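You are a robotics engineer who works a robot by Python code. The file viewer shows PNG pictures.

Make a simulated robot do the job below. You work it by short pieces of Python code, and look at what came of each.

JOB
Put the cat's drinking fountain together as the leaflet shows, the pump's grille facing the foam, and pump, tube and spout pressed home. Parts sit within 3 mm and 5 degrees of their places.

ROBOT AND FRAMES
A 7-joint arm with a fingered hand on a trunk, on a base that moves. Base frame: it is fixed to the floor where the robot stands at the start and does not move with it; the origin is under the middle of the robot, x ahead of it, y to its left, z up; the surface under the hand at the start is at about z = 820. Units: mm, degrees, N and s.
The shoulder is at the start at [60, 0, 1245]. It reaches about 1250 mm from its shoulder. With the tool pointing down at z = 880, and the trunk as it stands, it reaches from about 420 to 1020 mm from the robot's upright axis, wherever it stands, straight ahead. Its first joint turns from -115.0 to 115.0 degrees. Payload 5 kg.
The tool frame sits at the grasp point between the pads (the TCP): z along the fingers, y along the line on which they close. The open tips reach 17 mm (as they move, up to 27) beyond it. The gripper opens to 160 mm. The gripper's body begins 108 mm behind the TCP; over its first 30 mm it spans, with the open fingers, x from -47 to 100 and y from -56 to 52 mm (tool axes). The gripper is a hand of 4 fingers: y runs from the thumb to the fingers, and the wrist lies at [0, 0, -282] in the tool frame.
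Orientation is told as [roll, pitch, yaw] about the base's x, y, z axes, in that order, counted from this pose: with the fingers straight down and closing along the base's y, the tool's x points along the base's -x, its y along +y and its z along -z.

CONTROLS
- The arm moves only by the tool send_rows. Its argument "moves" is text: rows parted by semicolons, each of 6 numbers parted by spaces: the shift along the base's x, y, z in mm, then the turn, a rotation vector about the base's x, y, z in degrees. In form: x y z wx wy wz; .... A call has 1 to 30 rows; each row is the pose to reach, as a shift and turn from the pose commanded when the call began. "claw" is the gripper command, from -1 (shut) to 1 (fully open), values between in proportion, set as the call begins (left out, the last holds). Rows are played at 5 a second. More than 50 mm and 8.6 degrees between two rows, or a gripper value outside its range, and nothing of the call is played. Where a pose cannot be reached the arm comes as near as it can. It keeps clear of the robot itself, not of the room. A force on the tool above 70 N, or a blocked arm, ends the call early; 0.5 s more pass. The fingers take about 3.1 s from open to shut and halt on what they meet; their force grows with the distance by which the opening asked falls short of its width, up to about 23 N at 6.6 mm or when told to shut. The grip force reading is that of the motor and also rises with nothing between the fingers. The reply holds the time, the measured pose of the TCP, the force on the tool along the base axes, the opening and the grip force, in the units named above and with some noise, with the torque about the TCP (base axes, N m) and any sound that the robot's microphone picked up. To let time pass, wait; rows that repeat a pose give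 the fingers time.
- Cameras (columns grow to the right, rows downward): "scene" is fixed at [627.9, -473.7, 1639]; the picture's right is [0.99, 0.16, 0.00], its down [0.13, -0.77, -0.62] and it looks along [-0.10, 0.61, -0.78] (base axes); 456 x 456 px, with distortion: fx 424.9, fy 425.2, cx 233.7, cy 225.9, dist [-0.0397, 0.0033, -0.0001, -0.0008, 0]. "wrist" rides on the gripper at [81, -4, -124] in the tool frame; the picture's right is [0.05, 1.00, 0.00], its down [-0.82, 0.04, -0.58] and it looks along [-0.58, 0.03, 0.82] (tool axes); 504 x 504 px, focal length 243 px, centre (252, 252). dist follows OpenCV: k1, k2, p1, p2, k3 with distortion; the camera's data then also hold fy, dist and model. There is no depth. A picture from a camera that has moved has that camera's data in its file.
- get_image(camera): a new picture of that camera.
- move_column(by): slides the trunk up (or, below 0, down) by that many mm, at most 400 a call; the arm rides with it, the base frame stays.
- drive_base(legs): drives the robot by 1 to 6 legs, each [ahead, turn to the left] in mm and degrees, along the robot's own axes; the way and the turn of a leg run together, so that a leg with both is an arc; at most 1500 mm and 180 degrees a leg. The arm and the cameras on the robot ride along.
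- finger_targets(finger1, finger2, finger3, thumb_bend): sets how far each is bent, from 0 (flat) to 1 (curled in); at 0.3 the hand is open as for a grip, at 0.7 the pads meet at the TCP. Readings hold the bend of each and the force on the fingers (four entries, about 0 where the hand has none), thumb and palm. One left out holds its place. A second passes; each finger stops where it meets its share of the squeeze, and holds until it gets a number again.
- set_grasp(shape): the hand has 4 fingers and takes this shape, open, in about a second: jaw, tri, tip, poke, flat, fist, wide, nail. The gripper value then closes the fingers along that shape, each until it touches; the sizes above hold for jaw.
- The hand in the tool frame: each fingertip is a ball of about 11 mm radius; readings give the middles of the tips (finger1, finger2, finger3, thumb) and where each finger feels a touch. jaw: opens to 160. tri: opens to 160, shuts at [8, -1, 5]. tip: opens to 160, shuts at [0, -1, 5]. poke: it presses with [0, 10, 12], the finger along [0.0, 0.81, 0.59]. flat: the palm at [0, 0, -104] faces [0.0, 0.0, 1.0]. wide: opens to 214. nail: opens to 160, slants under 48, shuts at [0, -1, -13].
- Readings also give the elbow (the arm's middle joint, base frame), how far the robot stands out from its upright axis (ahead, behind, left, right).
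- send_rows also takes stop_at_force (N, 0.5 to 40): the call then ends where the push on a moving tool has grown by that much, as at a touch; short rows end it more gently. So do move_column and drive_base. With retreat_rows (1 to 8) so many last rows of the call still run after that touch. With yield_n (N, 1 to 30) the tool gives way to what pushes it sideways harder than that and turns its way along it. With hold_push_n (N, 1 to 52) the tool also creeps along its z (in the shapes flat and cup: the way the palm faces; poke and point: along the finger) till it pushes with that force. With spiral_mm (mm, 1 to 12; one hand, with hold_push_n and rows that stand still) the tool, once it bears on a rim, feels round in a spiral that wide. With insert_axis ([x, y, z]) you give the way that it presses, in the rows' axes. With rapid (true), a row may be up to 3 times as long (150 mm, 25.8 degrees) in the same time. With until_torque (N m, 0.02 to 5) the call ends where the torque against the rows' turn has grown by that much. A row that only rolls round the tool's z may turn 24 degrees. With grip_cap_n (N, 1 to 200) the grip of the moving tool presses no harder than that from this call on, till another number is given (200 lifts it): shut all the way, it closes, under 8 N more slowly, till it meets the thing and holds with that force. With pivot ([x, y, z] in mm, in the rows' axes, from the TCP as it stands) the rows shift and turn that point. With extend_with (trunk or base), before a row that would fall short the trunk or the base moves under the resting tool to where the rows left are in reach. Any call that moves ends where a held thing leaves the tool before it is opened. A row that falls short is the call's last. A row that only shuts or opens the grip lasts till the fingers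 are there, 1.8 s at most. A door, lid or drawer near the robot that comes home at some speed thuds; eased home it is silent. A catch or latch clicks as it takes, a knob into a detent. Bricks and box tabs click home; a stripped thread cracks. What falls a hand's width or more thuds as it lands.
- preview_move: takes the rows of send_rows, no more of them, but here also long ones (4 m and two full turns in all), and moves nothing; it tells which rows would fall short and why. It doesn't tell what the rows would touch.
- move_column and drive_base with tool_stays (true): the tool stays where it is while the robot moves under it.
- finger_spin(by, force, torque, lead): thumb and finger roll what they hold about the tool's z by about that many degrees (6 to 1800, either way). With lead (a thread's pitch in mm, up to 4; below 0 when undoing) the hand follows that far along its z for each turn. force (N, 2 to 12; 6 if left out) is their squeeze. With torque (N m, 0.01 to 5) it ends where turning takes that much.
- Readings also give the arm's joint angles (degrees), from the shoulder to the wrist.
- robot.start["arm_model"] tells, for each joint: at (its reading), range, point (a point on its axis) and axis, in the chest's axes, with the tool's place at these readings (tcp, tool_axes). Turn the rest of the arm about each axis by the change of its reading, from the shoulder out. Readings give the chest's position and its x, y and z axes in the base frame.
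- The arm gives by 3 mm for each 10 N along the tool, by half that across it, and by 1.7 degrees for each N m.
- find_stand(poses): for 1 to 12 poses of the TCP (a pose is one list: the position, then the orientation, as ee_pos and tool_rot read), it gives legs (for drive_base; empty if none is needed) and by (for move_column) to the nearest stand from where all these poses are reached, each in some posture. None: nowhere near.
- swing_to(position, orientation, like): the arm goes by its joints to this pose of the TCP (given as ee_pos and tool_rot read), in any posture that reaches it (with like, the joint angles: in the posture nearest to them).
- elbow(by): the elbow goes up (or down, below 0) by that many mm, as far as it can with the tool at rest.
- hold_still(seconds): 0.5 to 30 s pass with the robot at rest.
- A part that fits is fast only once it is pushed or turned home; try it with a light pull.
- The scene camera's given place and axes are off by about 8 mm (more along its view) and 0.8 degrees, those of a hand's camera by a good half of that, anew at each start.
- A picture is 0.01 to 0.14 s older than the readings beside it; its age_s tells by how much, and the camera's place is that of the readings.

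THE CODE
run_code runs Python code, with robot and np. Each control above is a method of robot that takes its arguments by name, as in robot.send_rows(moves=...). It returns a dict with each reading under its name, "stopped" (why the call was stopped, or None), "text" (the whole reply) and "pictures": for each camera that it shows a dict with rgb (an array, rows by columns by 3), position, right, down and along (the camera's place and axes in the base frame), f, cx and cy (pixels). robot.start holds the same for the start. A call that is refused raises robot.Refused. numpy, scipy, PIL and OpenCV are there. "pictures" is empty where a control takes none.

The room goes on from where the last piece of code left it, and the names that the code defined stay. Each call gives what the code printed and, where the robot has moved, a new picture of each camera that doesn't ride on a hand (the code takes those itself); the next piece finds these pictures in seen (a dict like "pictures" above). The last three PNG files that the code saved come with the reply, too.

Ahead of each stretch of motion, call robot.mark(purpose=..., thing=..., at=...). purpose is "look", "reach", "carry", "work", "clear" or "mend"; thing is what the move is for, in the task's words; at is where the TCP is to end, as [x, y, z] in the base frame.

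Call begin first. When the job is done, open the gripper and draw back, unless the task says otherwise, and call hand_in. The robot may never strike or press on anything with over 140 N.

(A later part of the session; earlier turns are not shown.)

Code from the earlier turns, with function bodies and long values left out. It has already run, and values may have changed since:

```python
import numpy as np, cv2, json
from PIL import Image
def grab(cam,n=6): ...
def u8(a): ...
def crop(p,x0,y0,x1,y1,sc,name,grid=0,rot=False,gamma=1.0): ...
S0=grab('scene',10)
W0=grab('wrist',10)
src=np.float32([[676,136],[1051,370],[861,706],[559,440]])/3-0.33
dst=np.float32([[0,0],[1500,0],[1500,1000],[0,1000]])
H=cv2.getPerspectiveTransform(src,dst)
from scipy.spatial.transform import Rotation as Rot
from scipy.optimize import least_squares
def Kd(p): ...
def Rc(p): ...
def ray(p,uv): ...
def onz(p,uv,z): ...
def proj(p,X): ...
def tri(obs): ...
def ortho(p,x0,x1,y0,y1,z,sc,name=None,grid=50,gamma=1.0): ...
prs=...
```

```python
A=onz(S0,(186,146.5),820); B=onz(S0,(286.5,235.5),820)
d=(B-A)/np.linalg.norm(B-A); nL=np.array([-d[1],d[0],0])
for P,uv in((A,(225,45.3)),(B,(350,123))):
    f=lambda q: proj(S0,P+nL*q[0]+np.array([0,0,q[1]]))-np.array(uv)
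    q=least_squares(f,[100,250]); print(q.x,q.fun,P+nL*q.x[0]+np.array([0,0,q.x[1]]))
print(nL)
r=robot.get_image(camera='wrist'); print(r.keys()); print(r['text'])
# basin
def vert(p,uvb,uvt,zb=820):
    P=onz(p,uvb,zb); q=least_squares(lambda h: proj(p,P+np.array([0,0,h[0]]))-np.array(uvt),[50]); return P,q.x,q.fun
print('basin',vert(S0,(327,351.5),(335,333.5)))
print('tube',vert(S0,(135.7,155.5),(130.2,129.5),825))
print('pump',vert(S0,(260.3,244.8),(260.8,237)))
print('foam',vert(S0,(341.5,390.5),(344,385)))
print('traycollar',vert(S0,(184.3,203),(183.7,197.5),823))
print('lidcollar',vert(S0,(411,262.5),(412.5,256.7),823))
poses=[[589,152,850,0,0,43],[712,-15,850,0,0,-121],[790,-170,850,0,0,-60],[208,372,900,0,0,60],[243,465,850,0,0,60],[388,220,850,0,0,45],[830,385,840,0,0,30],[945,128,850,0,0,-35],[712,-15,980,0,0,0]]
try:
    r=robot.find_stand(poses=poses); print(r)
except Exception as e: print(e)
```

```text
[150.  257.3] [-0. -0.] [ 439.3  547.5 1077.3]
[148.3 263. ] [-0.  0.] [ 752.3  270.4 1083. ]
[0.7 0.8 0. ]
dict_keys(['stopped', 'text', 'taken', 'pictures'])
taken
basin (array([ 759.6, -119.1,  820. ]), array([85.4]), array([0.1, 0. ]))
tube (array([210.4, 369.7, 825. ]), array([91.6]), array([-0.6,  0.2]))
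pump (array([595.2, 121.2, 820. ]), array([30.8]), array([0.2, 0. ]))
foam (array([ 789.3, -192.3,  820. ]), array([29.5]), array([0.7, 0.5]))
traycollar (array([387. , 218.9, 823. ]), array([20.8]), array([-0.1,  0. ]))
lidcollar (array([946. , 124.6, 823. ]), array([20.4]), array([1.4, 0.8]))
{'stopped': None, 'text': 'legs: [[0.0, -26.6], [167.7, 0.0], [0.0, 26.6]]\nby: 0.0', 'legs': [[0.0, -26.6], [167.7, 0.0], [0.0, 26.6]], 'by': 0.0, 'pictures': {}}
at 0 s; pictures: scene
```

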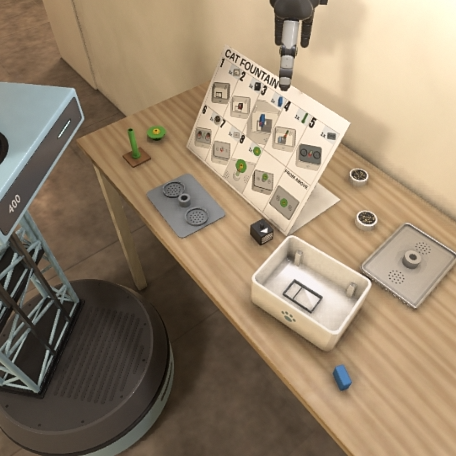

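```python
for p in poses:
    r=robot.find_stand(poses=[p]); print(p,r['legs'],r['by'])
def R_of(rpy): return Rot.from_euler('xyz',rpy,degrees=True)
R0=np.diag([-1.,1,-1])
def toolR(rpy): return R_of(rpy).as_matrix()@R0
def prev(pos,rpy,cur,currpy):
    w=(R_of(rpy)*R_of(currpy).inv()).as_rotvec(degrees=True)
    r=robot.preview_move(moves=' '.join('%.1f'%v for v in list(np.array(pos)-cur)+list(w)))
    return r['text']
for p in poses:
    print(p,prev(p[:3],p[3:],np.array([597,415,1137.]),[0,0,0]))
```

```text
[589, 152, 850, 0, 0, 43] [] 0.0
[712, -15, 850, 0, 0, -121] [] 0.0
[790, -170, 850, 0, 0, -60] [] 0.0
[208, 372, 900, 0, 0, 60] [] 0.0
[243, 465, 850, 0, 0, 60] [] 0.0
[388, 220, 850, 0, 0, 45] [] 0.0
[830, 385, 840, 0, 0, 30] [[150.0, 0.0]] 0.0
[945, 128, 850, 0, 0, -35] [[150.0, 0.0]] 0.0
[712, -15, 980, 0, 0, 0] [] 0.0
[589, 152, 850, 0, 0, 43] every row is in reach
fingertips at the last pose, as now bent (base frame): [[505.0, 197.0, 844.0], [527.0, 218.0, 844.0], [549.0, 238.0, 844.0], [651.0, 85.0, 847.0]]
[712, -15, 850, 0, 0, -121] every row is in reach
fingertips at the last pose, as now bent (base frame): [[804.0, -36.0, 844.0], [789.0, -61.0, 844.0], [773.0, -87.0, 844.0], [633.0, 32.0, 847.0]]
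[790, -170, 850, 0, 0, -60] every row is in reach
fingertips at the last pose, as now bent (base frame): [[852.0, -99.0, 844.0], [867.0, -125.0, 844.0], [882.0, -151.0, 844.0], [710.0, -216.0, 847.0]]
[208, 372, 900, 0, 0, 60] every row is in reach
fingertips at the last pose, as now bent (base frame): [[115.0, 391.0, 894.0], [130.0, 417.0, 894.0], [145.0, 443.0, 894.0], [287.0, 326.0, 897.0]]
[243, 465, 850, 0, 0, 60] every row is in reach
fingertips at the last pose, as now bent (base frame): [[150.0, 484.0, 844.0], [165.0, 510.0, 844.0], [180.0, 536.0, 844.0], [322.0, 419.0, 847.0]]
[388, 220, 850, 0, 0, 45] every row is in reach
fingertips at the last pose, as now bent (base frame): [[303.0, 262.0, 844.0], [324.0, 284.0, 844.0], [345.0, 305.0, 844.0], [453.0, 155.0, 847.0]]
[830, 385, 840, 0, 0, 30] every row is in reach
fingertips at the last pose, as now bent (base frame): [[759.0, 448.0, 834.0], [785.0, 463.0, 834.0], [811.0, 478.0, 834.0], [876.0, 305.0, 837.0]]
[945, 128, 850, 0, 0, -35] every row is in reach
fingertips at the last pose, as now bent (base frame): [[972.0, 219.0, 844.0], [996.0, 202.0, 844.0], [1021.0, 184.0, 844.0], [892.0, 53.0, 847.0]]
[712, -15, 980, 0, 0, 0] every row is in reach
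fingertips at the last pose, as now bent (base frame): [[682.0, 75.0, 974.0], [712.0, 75.0, 974.0], [742.0, 75.0, 974.0], [712.0, -107.0, 977.0]]
at 0 s; pictures: scene
```

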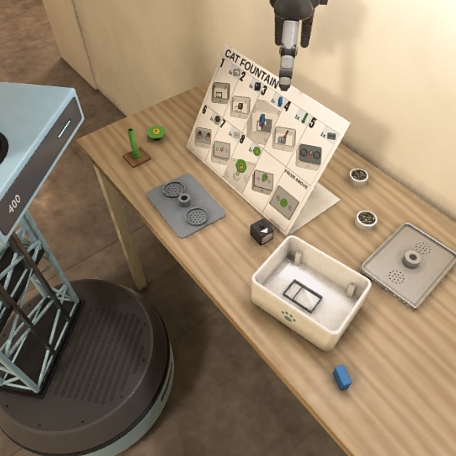

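```python
from scipy.interpolate import PchipInterpolator, CubicSpline
ST={'pos':np.array([596.8,415.0,1137.6]),'rpy':np.array([0.,0,0]),'r':robot.start}
LOG=[]
def upd(r,show=True):
    ST['r']=r; ST['pos']=np.array(r['ee_pos'],float); ST['rpy']=np.array(r['tool_rot'],float); LOG.append(r)
    if show:
        print('stopped:',r['stopped']); 
        print('\n'.join(l for l in r['text'].split('\n') if not l.startswith(('chest axes','stands out','shape','trunk travel','robot x'))))
    return r
def mkrows(wps,vmax=38.,wmax=7.5,nmin=2,hold=0):
    # wps: list of (pos, yaw or rpy); yaw is unwrapped by the caller relative to the present yaw
    P=[np.r_[ST['pos'],ST['rpy']]]
    for pos,o in wps:
        o=np.array([0,0,o],float) if np.ndim(o)==0 else np.array(o,float)
        P.append(np.r_[pos,o])
    P=np.array(P,float)
    P[0,5]+=360*np.round((ST.get('yaw',P[0,5])-P[0,5])/360)
    seg=np.maximum(np.linalg.norm(np.diff(P[:,:3],axis=0),axis=1)/vmax,np.linalg.norm(np.diff(P[:,3:],axis=0),axis=1)/wmax)+1e-6
    t=np.r_[0,np.cumsum(seg)]
    sp=PchipInterpolator(t,P,axis=0)
    tt=np.linspace(0,t[-1],600); Q=sp(tt)
    ds=np.maximum(np.linalg.norm(np.diff(Q[:,:3],axis=0),axis=1)/vmax,np.linalg.norm(np.diff(Q[:,3:],axis=0),axis=1)/wmax)+1e-9
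    s=np.r_[0,np.cumsum(ds)]; L=s[-1]
    n=max(nmin,int(np.ceil(L+ (2 if L>3 else 0))))
    wts=np.ones(n)
    if n>=6: wts[[0,-1]]=0.35; wts[[1,-2]]=0.75
    elif n>=3: wts[[0,-1]]=0.7
    ss=np.cumsum(wts)/wts.sum()*L
    Z=sp(np.interp(ss,s,tt))
    Ri=R_of(ST['rpy']).inv()
    rows=[]; prevw=np.zeros(3)
    for z in Z:
        w=(R_of(z[3:])*Ri).as_rotvec(degrees=True)
        a=np.linalg.norm(w)
        if a>1e-6:
            alt=w*(a-360)/a
            if np.linalg.norm(alt-prevw)<np.linalg.norm(w-prevw): w=alt
        prevw=w
        rows.append(np.r_[z[:3]-ST['pos'],w])
    rows+= [rows[-1]]*hold
    return np.array(rows),Z
def fmt(rows): return '; '.join(' '.join('%.2f'%v for v in r) for r in rows)
def claw_of(op): return float(np.clip(op/80.-1,-1,1))
def go(wps,op=None,vmax=38.,wmax=7.5,nmin=2,hold=0,show=True,**kw):
    rows,Z=mkrows(wps,vmax,wmax,nmin,hold)
    if op is not None: kw['claw']=claw_of(op)
    r=robot.send_rows(moves=fmt(rows),**kw)
    ST['yaw']=Z[-1][5]
    return upd(r,show)
def leaf_clear(Z,half=100):
    out=[]
    for z in Z:
        R=toolR(z[3:])
        pts=np.array([[x,y,zz] for x in(-45,0,45) for y in(-half,0,half) for zz in(27,-40,-100)]+[[x,y,zz] for x in(-50,105) for y in(-57,57) for zz in(-108,-170)],float)@R.T+z[:3]
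        a=(pts-A)@d; h=pts[:,2]-820; m=(pts-A)@nL
        u=np.clip(m*0.5+h*0.866,0,300); aa=np.clip(a,0,418)
        dist=np.sqrt((a-aa)**2+(m-0.5*u)**2+(h-0.866*u)**2); out.append(dist.min())
    return np.array(out)
VIEWS={'W0':(W0,np.array([596.8,415,1137.6]),np.array([0.,0,0]))}
def snap(name,n=6):
    p=grab('wrist',n); p['tcp']=ST['pos'].copy(); p['rpy']=ST['rpy'].copy(); p['tips']=np.array(ST['r']['fingertips']); VIEWS[name]=p; return p
W0['tcp']=np.array([596.8,415,1137.6]); W0['rpy']=np.zeros(3); W0['tips']=np.array(robot.start['fingertips']); VIEWS['W0']=W0
wps=[([592,290,1128],22),([589,152,1000],43)]
rows,Z=mkrows(wps); print(Z); print(leaf_clear(Z))
assert leaf_clear(Z).min()>15
robot.mark(purpose='reach',thing='pump',at=[589,152,853])
go(wps,op=70)
W1=snap('W1'); S1=grab('scene',6)
crop(W1,0,0,504,504,2.4,'a.png',grid=50)
crop(S1,180,60,400,300,5,'b.png',grid=20)
```

```text
[[ 596.3  402.8 1137.5    0.     0.     2.2]
 [ 595.2  376.8 1136.7    0.     0.     6.9]
 [ 593.8  342.1 1134.3    0.     0.    13.1]
 [ 592.5  307.6 1130.5    0.     0.    19.1]
 [ 591.6  273.5 1124.     0.     0.    24.7]
 [ 590.7  242.5 1108.5    0.     0.    29.6]
 [ 590.   215.6 1086.6    0.     0.    33.9]
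 [ 589.5  192.2 1060.8    0.     0.    37.4]
 [ 589.2  171.8 1032.7    0.     0.    40.3]
 [ 589.   158.  1010.6    0.     0.    42.2]
 [ 589.   152.  1000.     0.     0.    43. ]]
[31.1 30.8 28.1 25.5 29.2 47.7 59.9 67.1 70.7 71.3 71. ]
stopped: None
time_s: 2.7
ee_pos: [589.6, 152.2, 998.5]
tool_rot: [0.2, 0.0, 42.7]
wrist_force: [-0.7, 0.3, -0.1]
ft_torque: [0.02, 0.01, -0.01]
opening: 68.5
gripper_force: 0.2
bend: [0.53, 0.53, 0.53, 0.53]
finger forces: [0.1, 0.0, 0.1, 0.1, 0.0, 0.1]
fingertips: [[30.1, 44.9, 5.7], [-0.7, 45.0, 6.3], [-29.8, 45.6, 5.4], [0.7, -46.6, 3.8]]
joint angles: [10.7, 33.6, 32.3, 120.5, -31.2, 34.3, -89.0]
elbow: [363.6, -36.5, 1639.5]
joints allow a turn about the tool's z of: [350.0, -110.0]
chest position: [-0.1, -0.6, 1245.0]
at 3 s; pictures: scene, a.png, b.png
```

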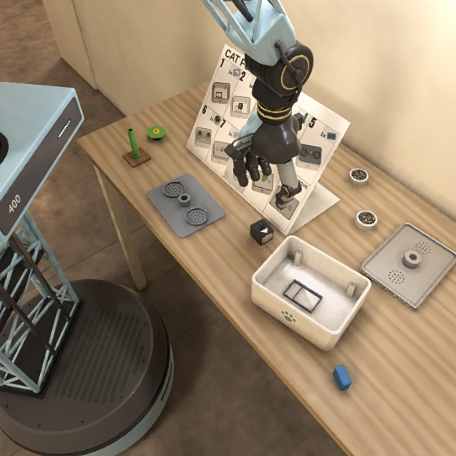

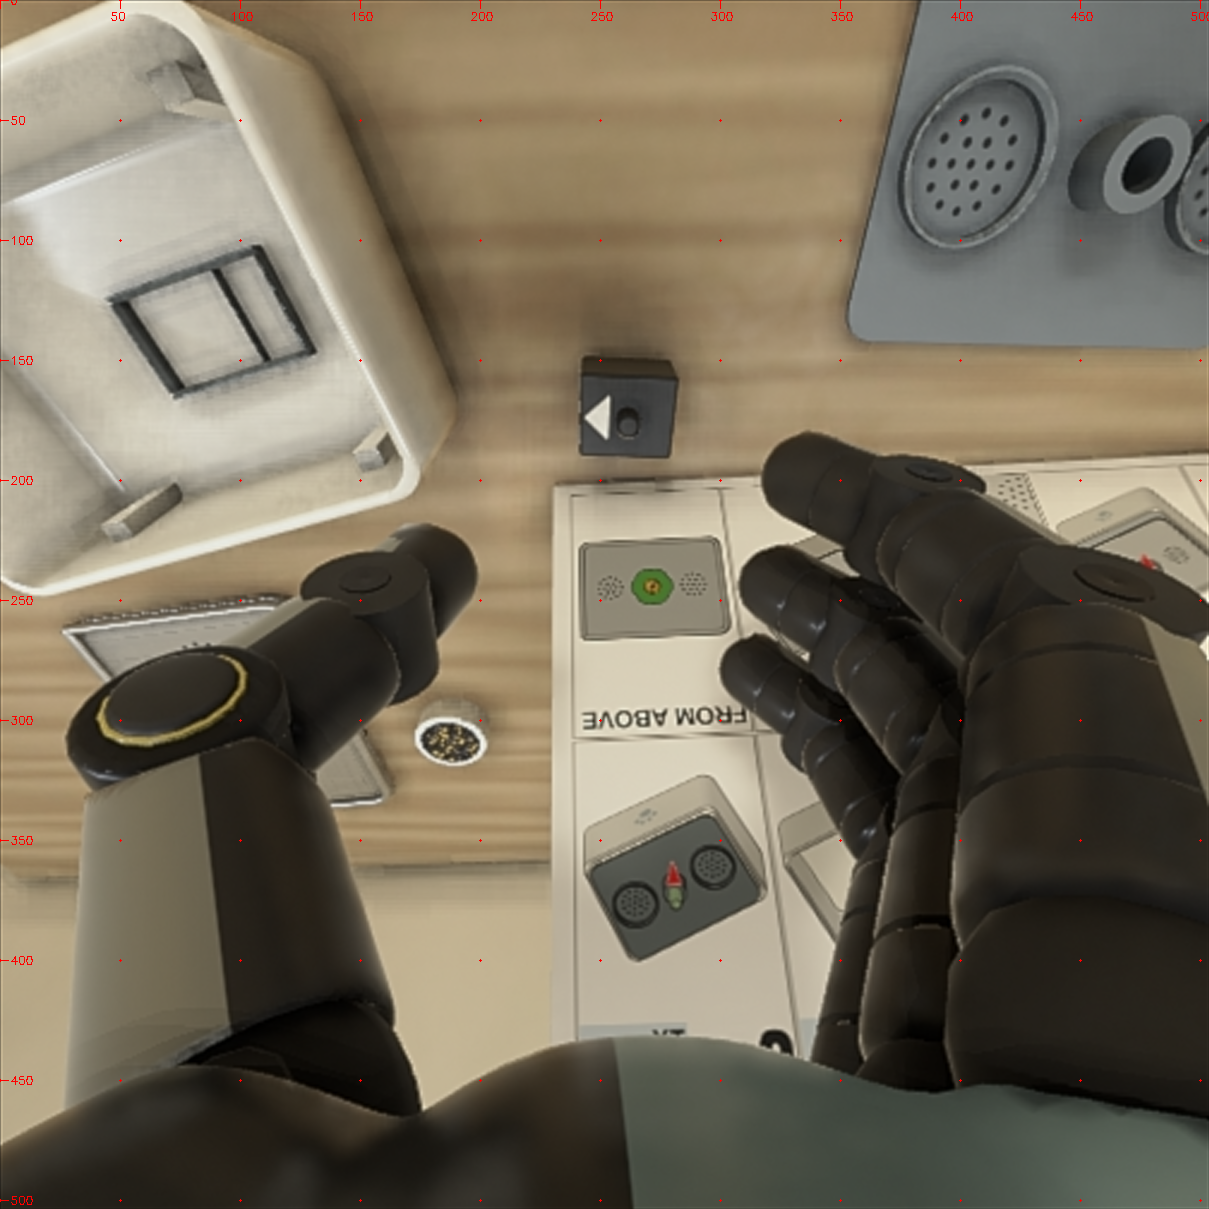

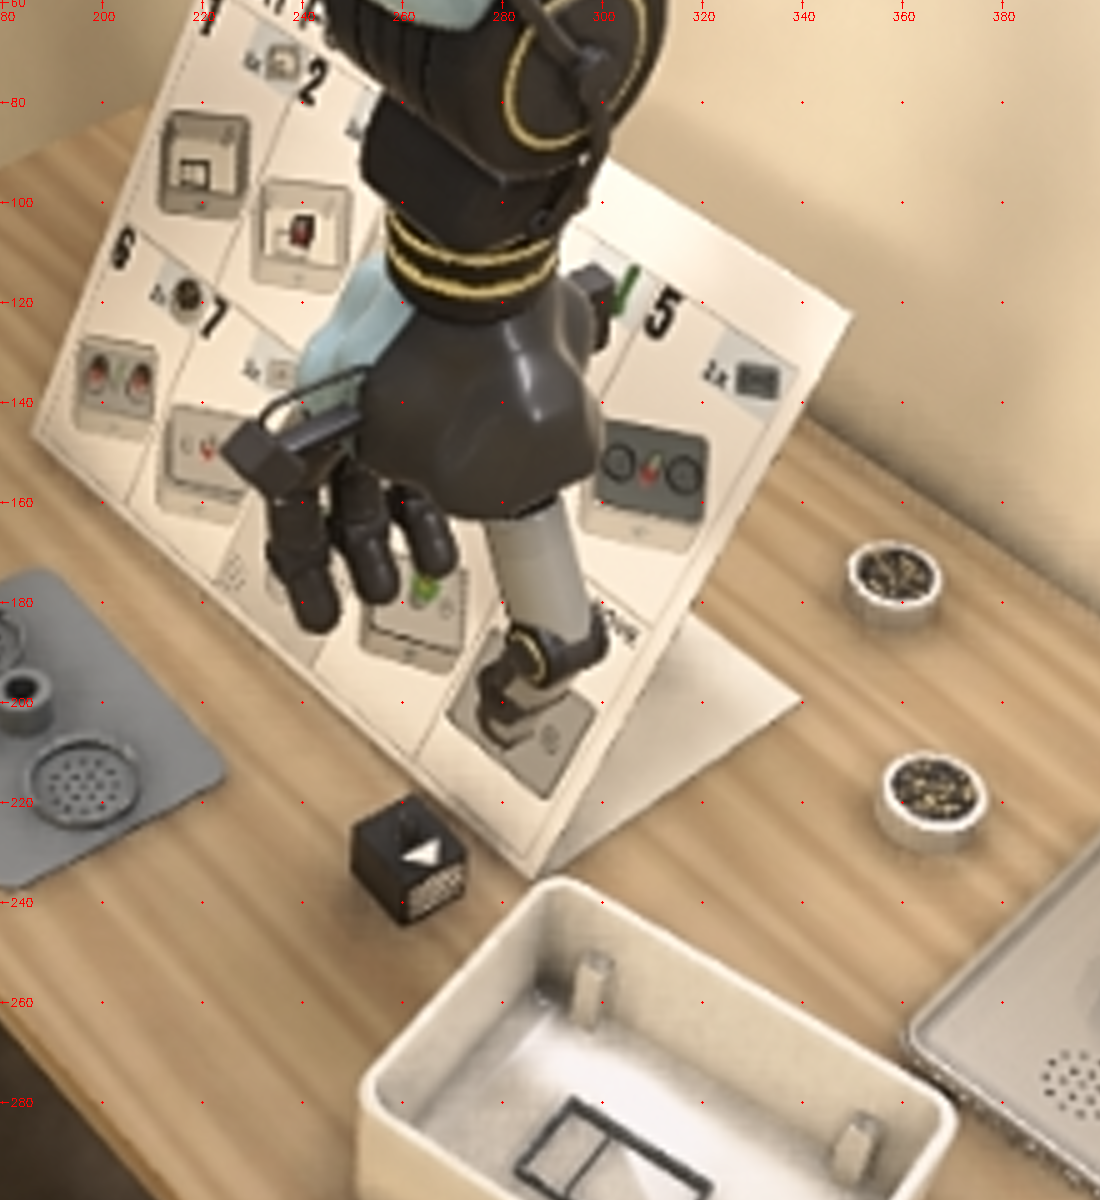

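```python
crop(W1,35,90,145,180,11,'a.png',grid=10)
crop(W1,230,140,295,205,16,'b.png',grid=5,gamma=0.6)
crop(S0,275,270,330,320,20,'c.png',grid=5)
print({k:v for k,v in W1.items() if k!='rgb'})
def cam_in_tool(p):
    R=toolR(p['rpy']); return R.T@(p['position']-p['tcp']), R.T@Rc(p)
np.set_printoptions(precision=3)
print(cam_in_tool(W0)); print(cam_in_tool(W1))
np.set_printoptions(precision=1)
def on_toolx(p,uv,x):
    R=toolR(p['rpy']); v=R.T@ray(p,uv)[0]; o=R.T@(p['position']-p['tcp']); return o+v*(x-o[0])/v[0]
for n,uv,x in [('thumb ring c',(71,291),14),('thumb outer',(28,310),12),('thumb dip',(153,241),10),('thumb dip outer',(125,243),8),('thumb base outer',(27,455),0),('thumb mid outer',(35,335),0),('f1 pip',(464,242),41),('f1 dip',(387,197),41),('f1 pip outer',(504,258),39)]:
    print(n,on_toolx(W1,uv,x))
```

```text
{'position': array([ 533. ,   93.4, 1124.9]), 'right': array([-0.7,  0.7,  0. ]), 'down': array([0.6, 0.6, 0.6]), 'along': array([ 0.4,  0.4, -0.8]), 'f': 242.9, 'cx': 252.0, 'cy': 252.0, 'age_s': 0.042, 'tcp': array([589.6, 152.2, 998.5]), 'rpy': array([ 0.2,  0. , 42.7]), 'tips': array([[ 30.1,  44.9,   5.7],
       [ -0.7,  45. ,   6.3],
       [-29.8,  45.6,   5.4],
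       [  0.7, -46.6,   3.8]])}
(array([  81.7,   -3.4, -124.7]), array([[ 0.051, -0.816, -0.576],
       [ 0.999,  0.042,  0.029],
       [ 0.   , -0.577,  0.817]]))
(array([  81.472,   -4.388, -126.416]), array([[ 0.052, -0.815, -0.578],
       [ 0.999,  0.042,  0.03 ],
       [ 0.   , -0.579,  0.816]]))
thumb ring c [ 14.  -68.3 -61.1]
thumb outer [ 12.  -79.1 -69. ]
thumb dip [ 10.  -52.6 -19.3]
thumb dip outer [  8.  -67.6 -19.4]
thumb base outer [   0.   -58.  -105.7]
thumb mid outer [  0.  -81.  -70.6]
f1 pip [ 41.   68.5 -58.4]
f1 dip [ 41.   59.4 -21.4]
f1 pip outer [ 39.   78.8 -63.9]
at 3 s; pictures: a.png, b.png, c.png
```

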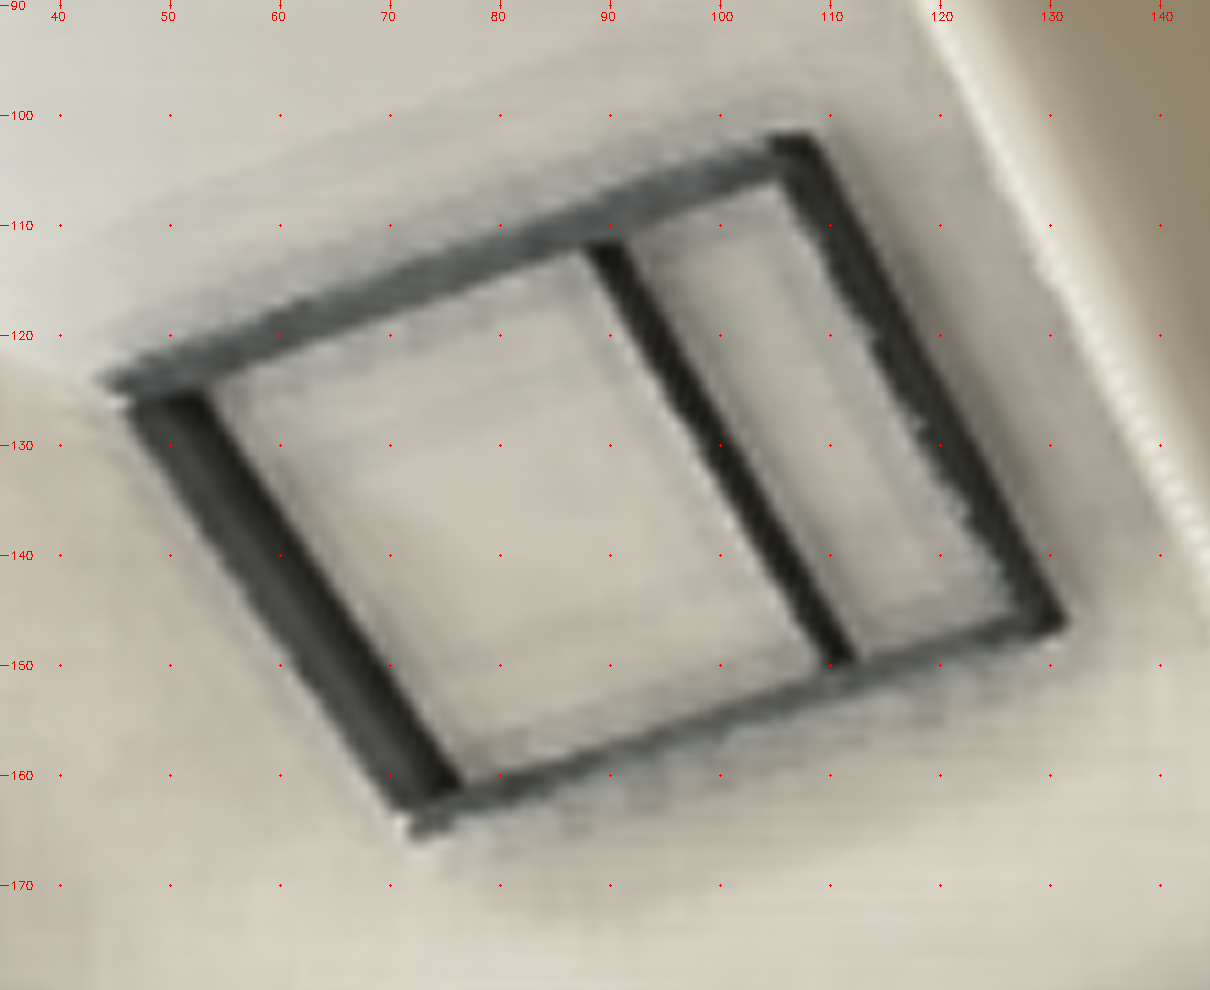

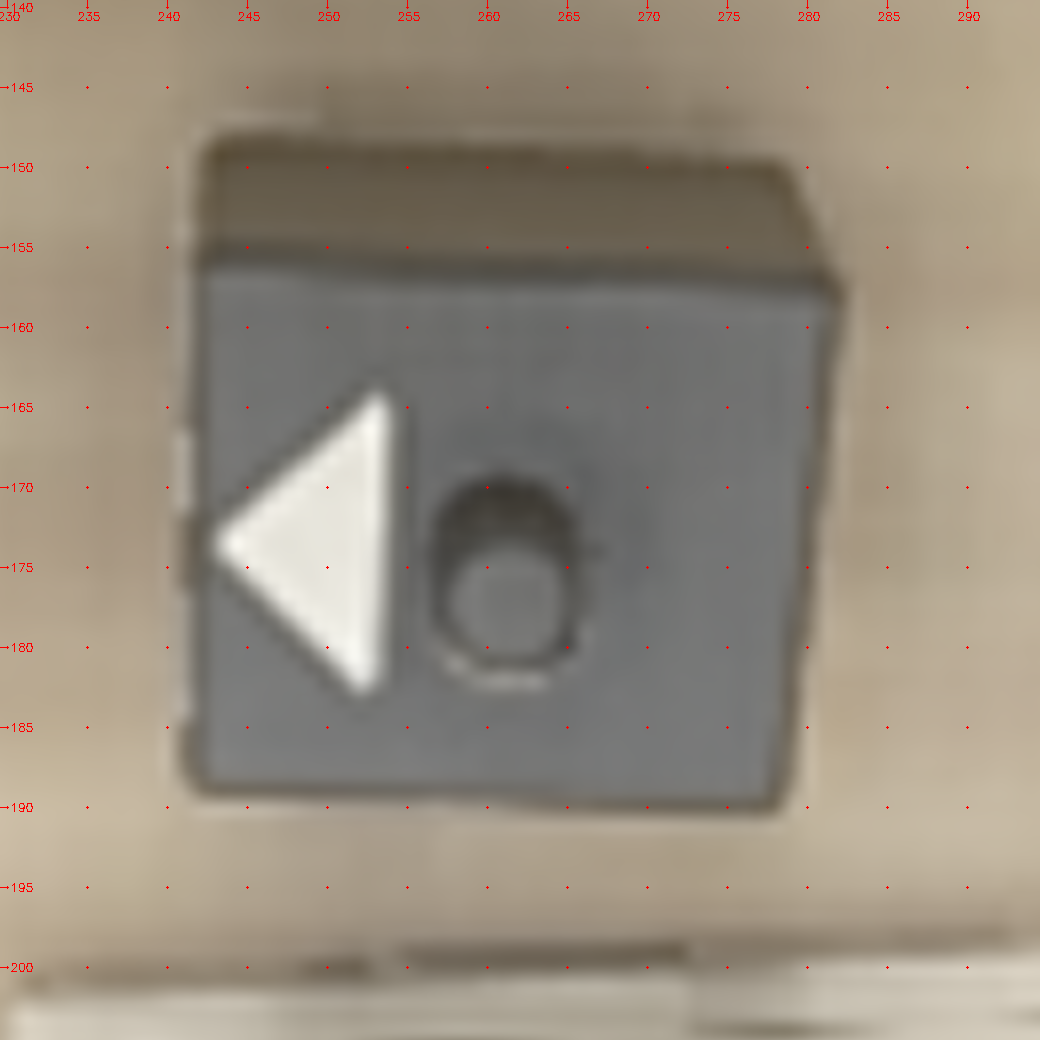

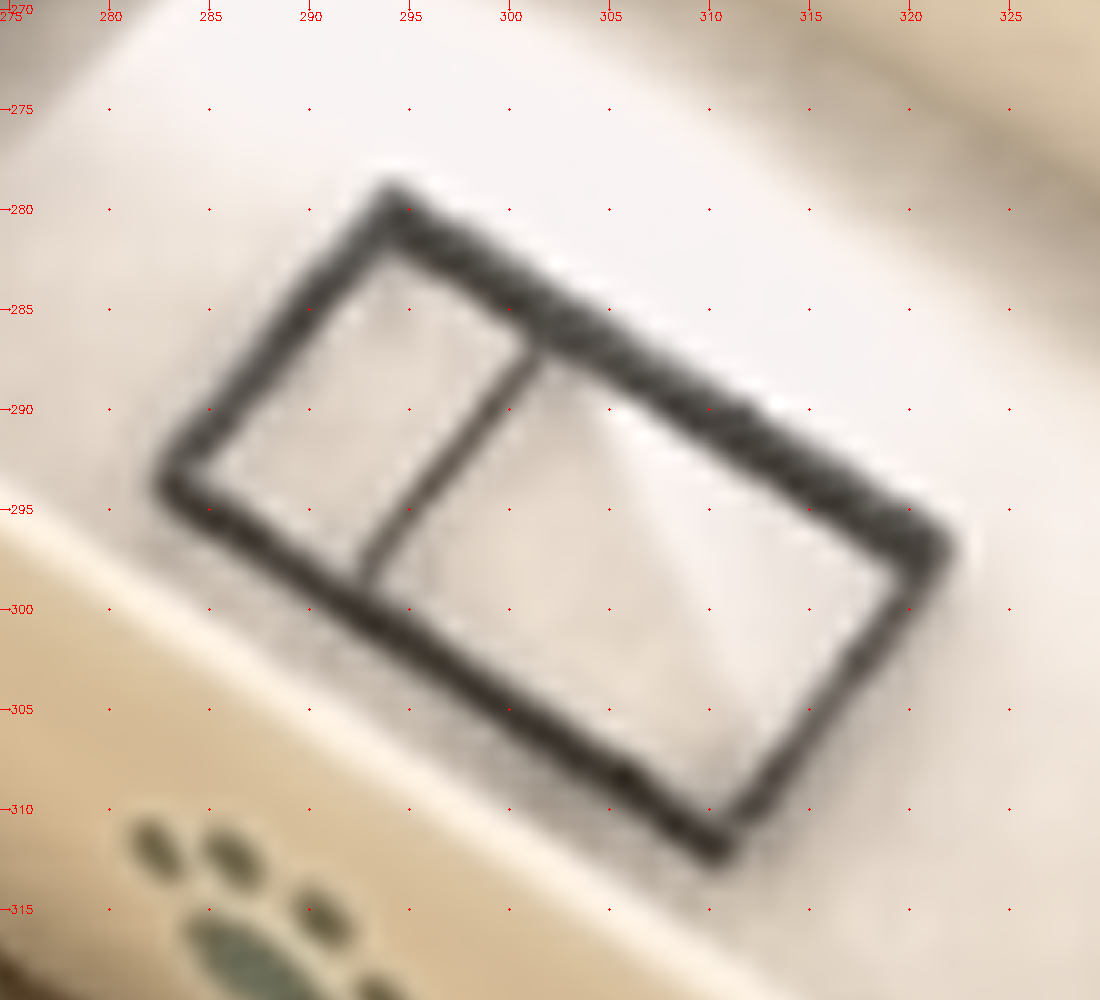

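```python
np.set_printoptions(precision=2)
ps=[robot.get_image(camera='wrist')['pictures']['wrist'] for _ in range(4)]
for q in ps: print(q['position'],q['along']*1000)
CAL={'w':np.zeros(6),'s':np.zeros(6)}
def corr(p,c=None):
    kind='s' if 'dist' in p else 'w'
    c=CAL[kind] if c is None else c
    R=Rc(p); q=dict(p)
    q['position']=p['position']+R@c[:3]
    R2=R@Rot.from_rotvec(c[3:6],degrees=True).as_matrix()
    q['right'],q['down'],q['along']=R2.T
    return q
def gray(p): return cv2.cvtColor(p['rgb'].astype(np.float32),cv2.COLOR_RGB2GRAY)
def plane_img(p,O,ex,ey,w,h,sc):
    U,V=np.meshgrid(np.arange(int(w*sc))/sc,np.arange(int(h*sc))/sc)
    P=O+U.reshape(-1,1)*ex+V.reshape(-1,1)*ey
    uv=proj(p,P).astype(np.float32); uv[((P-p['position'])@p['along'])<1]=-100
    return cv2.remap(p['rgb'].astype(np.float32),uv[:,0].reshape(U.shape),uv[:,1].reshape(U.shape),cv2.INTER_CUBIC)
up=nL*0.5+np.array([0,0,0.866])
LO=A+up*300
ims=[plane_img(p,LO,d,-up,430,310,1.6) for p in (S0,W0,W1)]
Image.fromarray(u8(np.vstack([np.hstack(ims[:2]),np.hstack([ims[2],ims[2]*0])]))).save('a.png')
crop(W1,365,15,504,115,9,'b.png',grid=10)
crop(W1,0,0,200,260,5,'c.png',grid=20)
```

```text
[ 533.    93.4 1124.9] [ 402.6  415.7 -815.6]
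[ 533.    93.4 1124.9] [ 402.6  415.7 -815.6]
[ 533.    93.4 1124.9] [ 402.6  415.7 -815.6]
[ 533.    93.4 1124.9] [ 402.6  415.7 -815.6]
at 3 s; pictures: a.png, b.png, c.png
```

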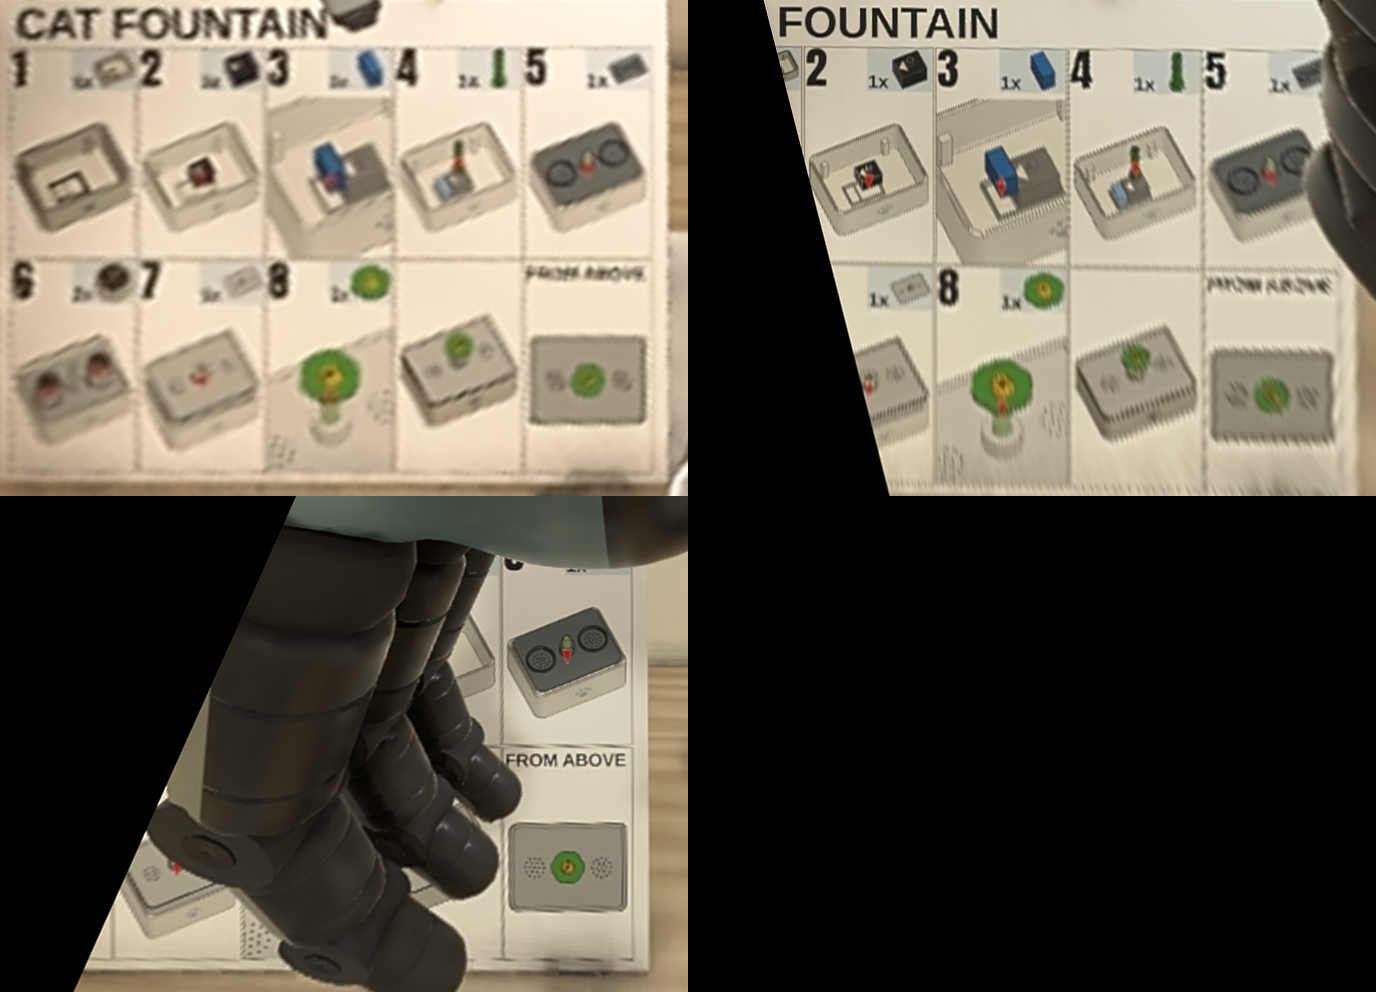

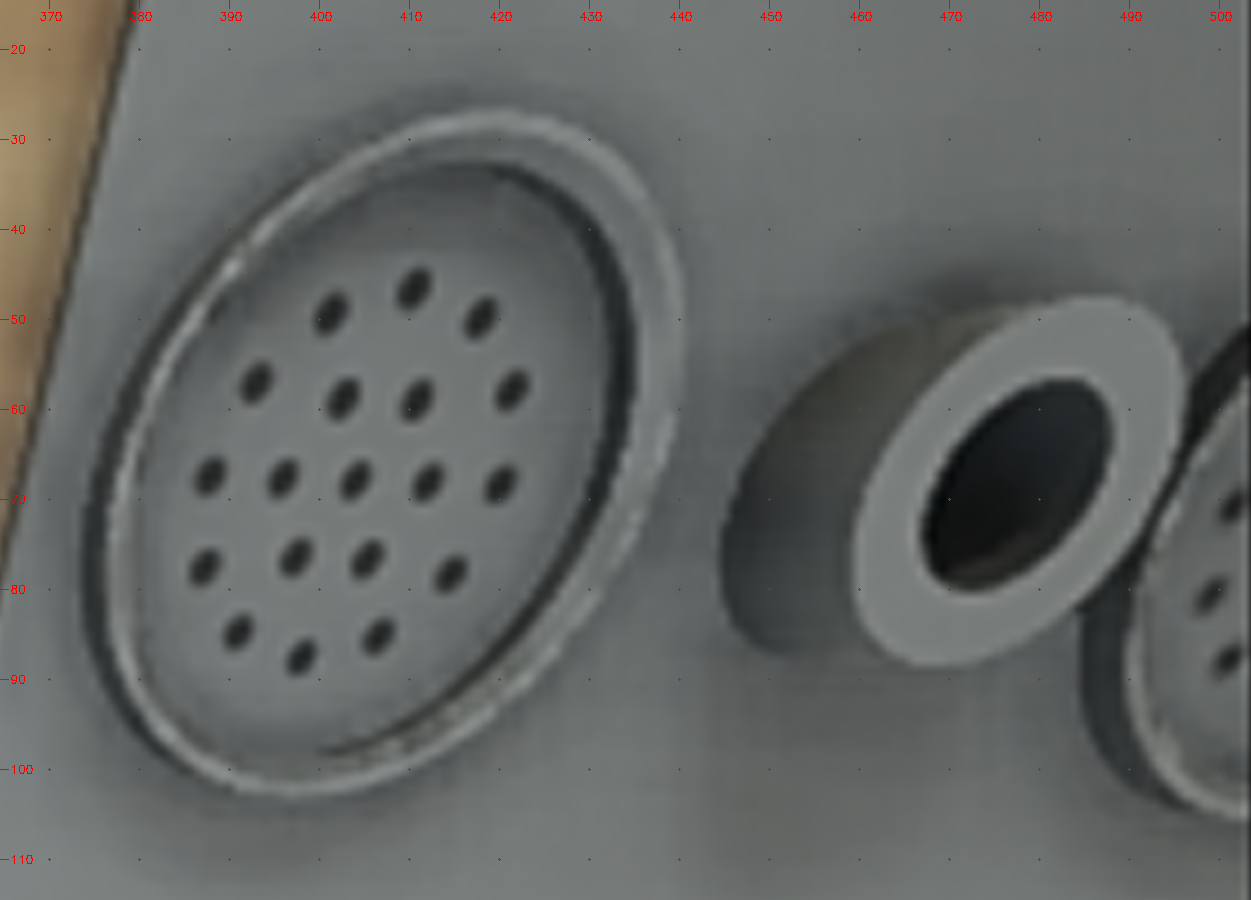

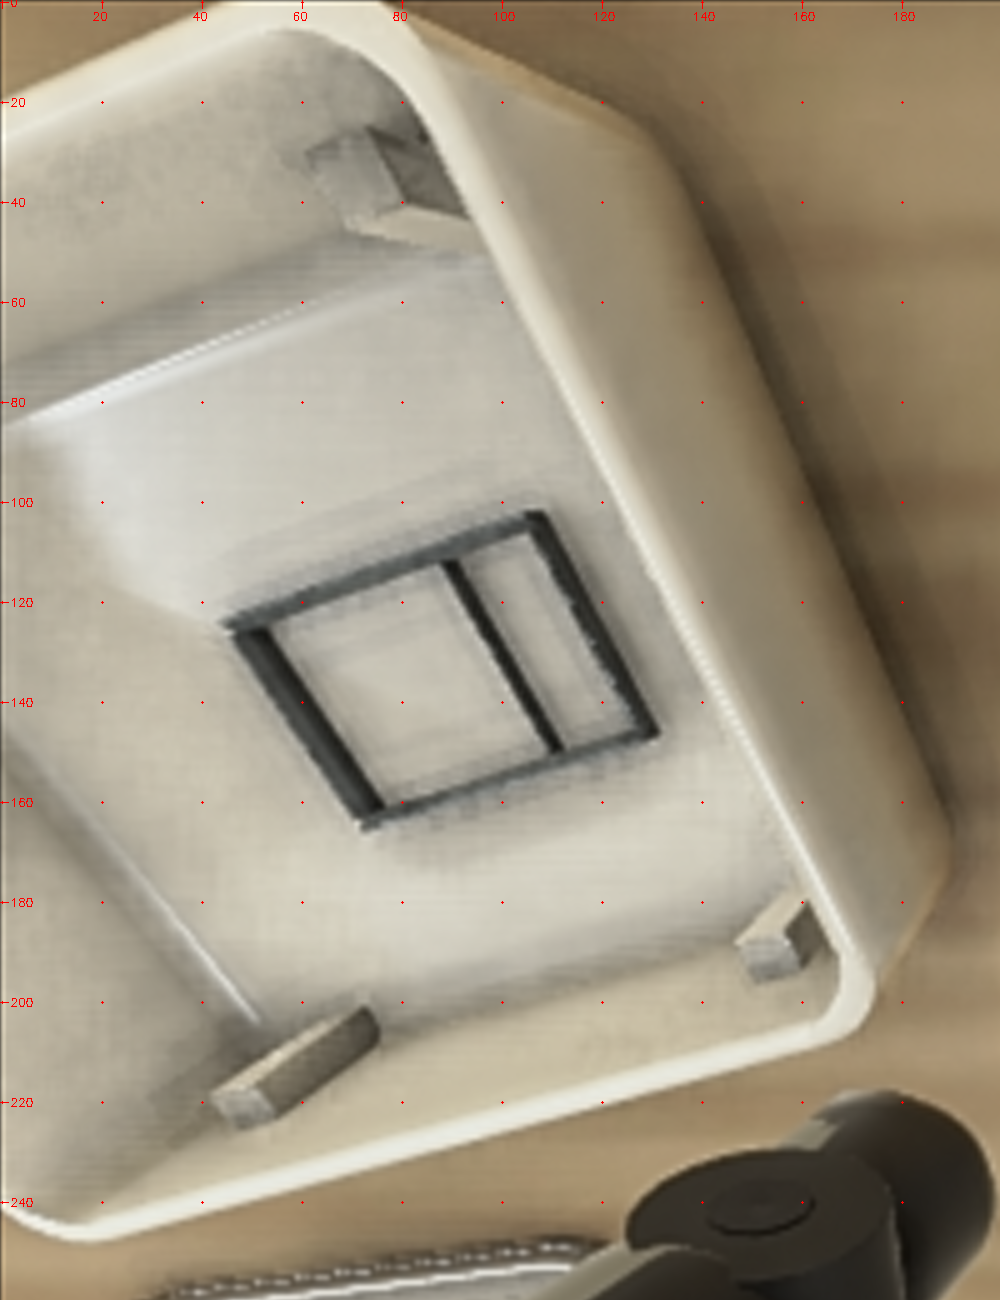

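```python
VIEWS['S0']=S0; VIEWS['S1']=S1
OBS={}
def add(n,**kw):
    OBS.setdefault(n,{}).update({k:np.array(v,float) for k,v in kw.items()})
add('p1',S0=(250.2,225.2),W0=(76.3,104.4),W1=(282.3,157.6))
add('p2',S0=(260.8,237.2),W0=(62.3,125.3),W1=(241.7,156))
add('p3',S0=(273,230.3),W0=(85.7,145.4),W1=(241.5,189.3))
add('p4',S0=(262.2,218.3),W0=(100,125.8),W1=(278.4,190.4))
add('b1',S0=(249.7,233.7),W0=(89.5,102.7),W1=(279,149.5))
add('b2',S0=(260.3,244.8),W1=(242.3,148))
add('tc',S0=(264.9,230.3),W0=(76.5,131.6),W1=(249.7,173.4))
add('trayhole',S0=(196.3,216.7),W1=(404,68))
add('traycol',S0=(183.7,197.4),W1=(477.7,68.4))
add('fr_pp',S0=(322,296.5),W0=(32.5,207.8),W1=(72,165.5))
add('fr_pm',S0=(310.8,311.8),W0=(4.5,196.8),W1=(43.8,124.3))
add('filtA',S0=(358.3,175),W0=(236.3,252.3))
add('filtB',S0=(366.5,217.5),W1=(187.8,309))
def match_plane(ref,others,O,ex,ey,pts,half=16,sc=2.,search=22,blur=1.5,pref='L',minc=0.75):
    for i,(u,v) in enumerate(pts):
        C=O+u*ex+v*ey
        pr=corr(VIEWS[ref])
        T=plane_img(pr,C-half*ex-half*ey,ex,ey,2*half,2*half,sc).mean(2); T=cv2.GaussianBlur(T,(0,0),blur*sc)
        n='%s%d'%(pref,i)
        for o in others:
            po=corr(VIEWS[o]); hs=half+search
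            I=plane_img(po,C-hs*ex-hs*ey,ex,ey,2*hs,2*hs,sc).mean(2); I=cv2.GaussianBlur(I,(0,0),blur*sc)
            m=cv2.matchTemplate(I,T,cv2.TM_CCOEFF_NORMED); _,mx,_,(x,y)=cv2.minMaxLoc(m)
            if mx<minc or x in(0,m.shape[1]-1) or y in (0,m.shape[0]-1): continue
            dx=0.5*(m[y,x-1]-m[y,x+1])/(m[y,x-1]-2*m[y,x]+m[y,x+1]); dy=0.5*(m[y-1,x]-m[y+1,x])/(m[y-1,x]-2*m[y,x]+m[y+1,x])
            du,dv=(x+dx)/sc-search,(y+dy)/sc-search
            add(n,**{ref:proj(pr,C),o:proj(po,C+du*ex+dv*ey)})
            print(n,o,round(mx,2),round(du,1),round(dv,1))
pts=[(85,14),(130,14),(170,14),(92,42),(175,42),(255,42),(336,42),(148,42),(230,42),(310,42),(126,108),(205,104),(285,108),(175,177),(230,176),(205,235),(286,217),(367,237),(367,102),(350,172)]
pts=[(u,v) for u,v in pts]
match_plane('S0',['W0'],LO,d,-up,pts[:18],search=14)
match_plane('S0',['W1'],LO,d,-up,[(367,237),(367,102),(385,172)],search=20,pref='M')
def BA(verbose=True,sig=0.5,extra=None):
    names=[n for n in OBS if len(OBS[n])>=2]
    X0=np.array([tri([(corr(VIEWS[v]),uv) for v,uv in OBS[n].items()])[0] for n in names])
    vs=sorted({v for n in names for v in OBS[n]}); wv=[v for v in vs if v[0]=='W']
    idx={v:[i for i,n in enumerate(names) if v in OBS[n]] for v in vs}
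    uvs={v:np.array([OBS[names[i]][v] for i in idx[v]]) for v in vs}
    nv=len(wv)
    def f(x):
        cw,cs=x[:6],x[6:12]; dv=x[12:12+6*nv].reshape(-1,6); X=x[12+6*nv:].reshape(-1,3); r=[]
        for v in vs:
            c=cs if v[0]=='S' else cw+dv[wv.index(v)]
            r.append(((proj(corr(VIEWS[v],c),X[idx[v]])-uvs[v])/sig).ravel())
        r.append(cw/np.array([3,3,4,.3,.3,.3])); r.append(cs/np.array([5,5,9,.5,.5,.5]))
        r.append((dv/np.array([.3,.3,.3,.05,.05,.05])).ravel())
        if extra: r.append(extra(cw,cs,dict(zip(names,X))))
        return np.concatenate(r)
    s=least_squares(f,np.r_[CAL['w'],CAL['s'],np.zeros(6*nv),X0.ravel()],loss='soft_l1',f_scale=2)
    CAL['w'],CAL['s']=s.x[:6],s.x[6:12]
    C=np.linalg.inv(s.jac.T@s.jac); sd=np.sqrt(np.diag(C))
    print('w',CAL['w'],sd[:6]); print('s',CAL['s'],sd[6:12]); print('rms',np.sqrt(np.mean(s.fun**2)))
    X=dict(zip(names,s.x[12+6*nv:].reshape(-1,3)))
    if verbose:
        for n in names:
            if n[0] not in 'LMNT': print(n,X[n],{v:list(np.round(proj(corr(VIEWS[v]),X[n])-uv,1)) for v,uv in OBS[n].items()})
    return X
X=BA()
```

```text
L1 W0 0.95 -13.1 -0.7
L2 W0 0.95 -11.8 -0.4
L4 W0 0.98 -11.6 0.3
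L5 W0 0.98 -8.5 1.1
L6 W0 0.98 -5.3 2.3
L7 W0 0.99 -12.5 0.2
L8 W0 0.99 -9.6 1.2
L9 W0 0.98 -6.3 2.1
L10 W0 0.98 -13.0 1.3
L11 W0 0.99 -10.6 2.2
L12 W0 0.98 -7.0 3.8
L13 W0 0.98 -11.4 4.1
L14 W0 0.99 -9.3 4.9
L15 W0 0.97 -10.3 6.3
L16 W0 0.99 -7.0 7.3
L17 W0 0.99 -2.4 9.6
M0 W1 0.99 -12.6 -5.9
M1 W1 0.9 -13.1 -6.7
M2 W1 0.96 -13.0 -6.1
w [-0.18 -0.73 -0.51 -0.19  0.08 -0.05] [2.07 2.64 3.41 0.22 0.18 0.22]
s [-2.31 -5.98 13.83  0.5  -0.23 -0.31] [3.91 4.98 5.95 0.3  0.23 0.21]
rms 0.3605117175677126
p1 [556.39 163.89 859.35] {'S0': [np.float64(-0.2), np.float64(-0.4)], 'W0': [np.float64(0.1), np.float64(-0.0)], 'W1': [np.float64(-0.3), np.float64(-0.1)]}
p2 [585.4  132.98 859.15] {'S0': [np.float64(-0.2), np.float64(-0.4)], 'W0': [np.float64(0.1), np.float64(0.5)], 'W1': [np.float64(0.0), np.float64(-0.4)]}
p3 [611.6  158.13 858.96] {'S0': [np.float64(0.1), np.float64(-0.4)], 'W0': [np.float64(0.1), np.float64(0.2)], 'W1': [np.float64(-0.1), np.float64(-0.3)]}
p4 [582.55 188.67 859.07] {'S0': [np.float64(0.2), np.float64(0.0)], 'W0': [np.float64(-0.1), np.float64(0.1)], 'W1': [np.float64(0.1), np.float64(-0.1)]}
b1 [556.44 163.77 825.14] {'S0': [np.float64(-0.2), np.float64(0.1)], 'W0': [np.float64(-0.1), np.float64(-0.2)], 'W1': [np.float64(-0.1), np.float64(0.2)]}
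b2 [585.13 132.24 828.85] {'S0': [np.float64(-0.5), np.float64(0.1)], 'W1': [np.float64(-0.1), np.float64(0.1)]}
tc [592.2  151.82 860.54] {'S0': [np.float64(-0.4), np.float64(0.2)], 'W0': [np.float64(-0.1), np.float64(0.2)], 'W1': [np.float64(0.0), np.float64(0.1)]}
trayhole [420.28 190.44 830.15] {'S0': [np.float64(0.2), np.float64(0.2)], 'W1': [np.float64(0.1), np.float64(-0.1)]}
traycol [379.78 231.09 849.46] {'S0': [np.float64(0.1), np.float64(0.2)], 'W1': [np.float64(0.1), np.float64(-0.0)]}
fr_pp [733.36   8.95 842.99] {'S0': [np.float64(0.2), np.float64(0.4)], 'W0': [np.float64(-0.7), np.float64(0.6)], 'W1': [np.float64(0.6), np.float64(-0.1)]}
fr_pm [712.26 -29.18 843.28] {'S0': [np.float64(0.4), np.float64(-0.4)], 'W0': [np.float64(0.2), np.float64(0.1)], 'W1': [np.float64(-0.0), np.float64(-0.4)]}
filtA [814.62 393.97 842.97] {'S0': [np.float64(0.1), np.float64(-0.0)], 'W0': [np.float64(-0.0), np.float64(0.0)]}
filtB [831.19 244.96 845.83] {'S0': [np.float64(0.0), np.float64(-0.0)], 'W1': [np.float64(-0.0), np.float64(-0.1)]}
at 3 s; pictures: none, as the robot has not moved
```

```python
from scipy.ndimage import map_coordinates, gaussian_filter1d
def rz(a): a=np.radians(a); return np.array([[np.cos(a),-np.sin(a),0],[np.sin(a),np.cos(a),0],[0,0,1]])
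def seg(P,Q,n=12,m=0.12):
    P=np.array(P,float);Q=np.array(Q,float); t=np.linspace(m,1-m,n)[:,None]
    return P+(Q-P)*t, np.tile((Q-P)/np.linalg.norm(Q-P),(n,1))
def circ(C,r,a0=0,a1=360,n=36):
    a=np.radians(np.linspace(a0,a1,n,endpoint=(abs(a1-a0)!=360)))
    return np.array(C)+r*np.c_[np.cos(a),np.sin(a),0*a], np.c_[-np.sin(a),np.cos(a),0*a]
def find_edges(p,P,T,rng=3.,pol=0,chan=None,minmag=3):
    uv=proj(p,P); t=proj(p,P+T*0.2)-uv; t/=np.linalg.norm(t,axis=1)[:,None]+1e-9
    n=np.c_[t[:,1],-t[:,0]]
    s=np.arange(-rng-2,rng+2.01,0.25); im=p['rgb']
    ims=[im[...,c] for c in range(3)] if chan is None else [im@np.array(chan,float)]
    G=[]
    for I in ims:
        prof=0
        for o in(-1,0,1):
            q=uv[:,None,:]+s[None,:,None]*n[:,None,:]+o*t[:,None,:]
            prof=prof+map_coordinates(I,[q[...,1],q[...,0]],order=1,mode='nearest')/3
        G.append(gaussian_filter1d(prof,2,axis=1,order=1)*4)
    G=np.array(G)
    g=np.sqrt((G**2).mean(0)) if pol==0 else pol*G.mean(0)
    g=g[:,8:-8]; ss=s[8:-8]
    k=np.argmax(g,1); ok=(k>0)&(k<len(ss)-1)&(g.max(1)>minmag)&(uv>2).all(1)&(uv<im.shape[0]-3).all(1)
    k=np.clip(k,1,len(ss)-2); i=np.arange(len(k))
    den=g[i,k-1]-2*g[i,k]+g[i,k+1]; off=ss[k]+0.25*0.5*(g[i,k-1]-g[i,k+1])/np.where(abs(den)<1e-9,-1,den)
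    return uv+off[:,None]*n,n,ok
def efit(model,x0,prior=None,rngs=(5,3,2,1.5),cam=None,verbose=True):
    # model(x) -> list of (viewname,(P,T),opts)
    x=np.array(x0,float); cam=cam or (lambda v,x: corr(VIEWS[v]))
    for rg in rngs:
        E=[find_edges(cam(e[0],x),*e[1],rng=rg,**(e[2] if len(e)>2 else {})) for e in model(x)]
        def f(y):
            r=[]; cs={}
            for e,(q,n,ok) in zip(model(y),E):
                if e[0] not in cs: cs[e[0]]=cam(e[0],y)
                r.append((((proj(cs[e[0]],e[1][0])-q)*n).sum(1))[ok]/0.5)
            if prior is not None: r.append((y-np.array(x0))/np.array(prior))
            return np.concatenate(r)
        s=least_squares(f,x,loss='soft_l1'); x=s.x
    if verbose:
        sd=np.sqrt(np.diag(np.linalg.pinv(s.jac.T@s.jac)))
        print('fit',x,'\n sd',sd,'medres px',round(0.5*np.median(abs(s.fun)),2),'n',len(s.fun))
    efit.last=(model(x),E,cam,x)
    return x
def draw(v,box,sc,name,edges=None,pts=None,gamma=1.0,grid=0,found=True):
    o=crop(VIEWS[v],*box,sc,None,gamma=gamma,grid=grid); x0,y0=box[:2]
    tf=lambda uv: np.round(((np.array(uv)-[x0,y0])*sc+(sc-1)/2)).astype(int)
    if edges is None and pts is None:
        M,E,cam,x=efit.last
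        for e,(q,n,ok) in zip(M,E):
            if e[0]!=v: continue
            for a in tf(proj(cam(v,x),e[1][0])): cv2.circle(o,tuple(int(b) for b in a),2,(255,0,0),-1)
            if found:
                for a in tf(q[ok]): cv2.circle(o,tuple(int(b) for b in a),1,(0,255,255),-1)
    else:
        p=corr(VIEWS[v])
        for P in (edges or []):
            cv2.polylines(o,[tf(proj(p,np.array(P))).astype(np.int32)],False,(255,0,0),1,cv2.LINE_AA)
        if pts is not None:
            for a in tf(proj(p,np.array(pts).reshape(-1,3))): cv2.drawMarker(o,tuple(int(b) for b in a),(0,255,255),cv2.MARKER_CROSS,9,1)
    if name: Image.fromarray(o).save(name)
    return o
def rect(c,yaw,hx,hy,z,cut=0):
    R=rz(yaw); c=np.array([c[0],c[1],z])
    K=[((hx,-hy+cut),(hx,hy-cut)),((hx-cut,hy),(-hx+cut,hy)),((-hx,hy-cut),(-hx,-hy+cut)),((-hx+cut,-hy),(hx-cut,-hy))]
    return [(c+R@np.r_[a,0],c+R@np.r_[b,0]) for a,b in K]   # +x, +y, -x, -y sides
o1=ortho(corr(S0),560,860,-130,150,910,2.2,grid=20); o2=ortho(corr(W1),560,860,-130,150,910,2.2,grid=20)
o3=ortho(corr(S0),560,860,-130,150,843,2.2,grid=20); o4=ortho(corr(W1),560,860,-130,150,843,2.2,grid=20)
Image.fromarray(np.vstack([np.hstack([o1,o2]),np.hstack([o3,o4])])).save('a.png')
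```

```text
at 3 s; pictures: a.png
```

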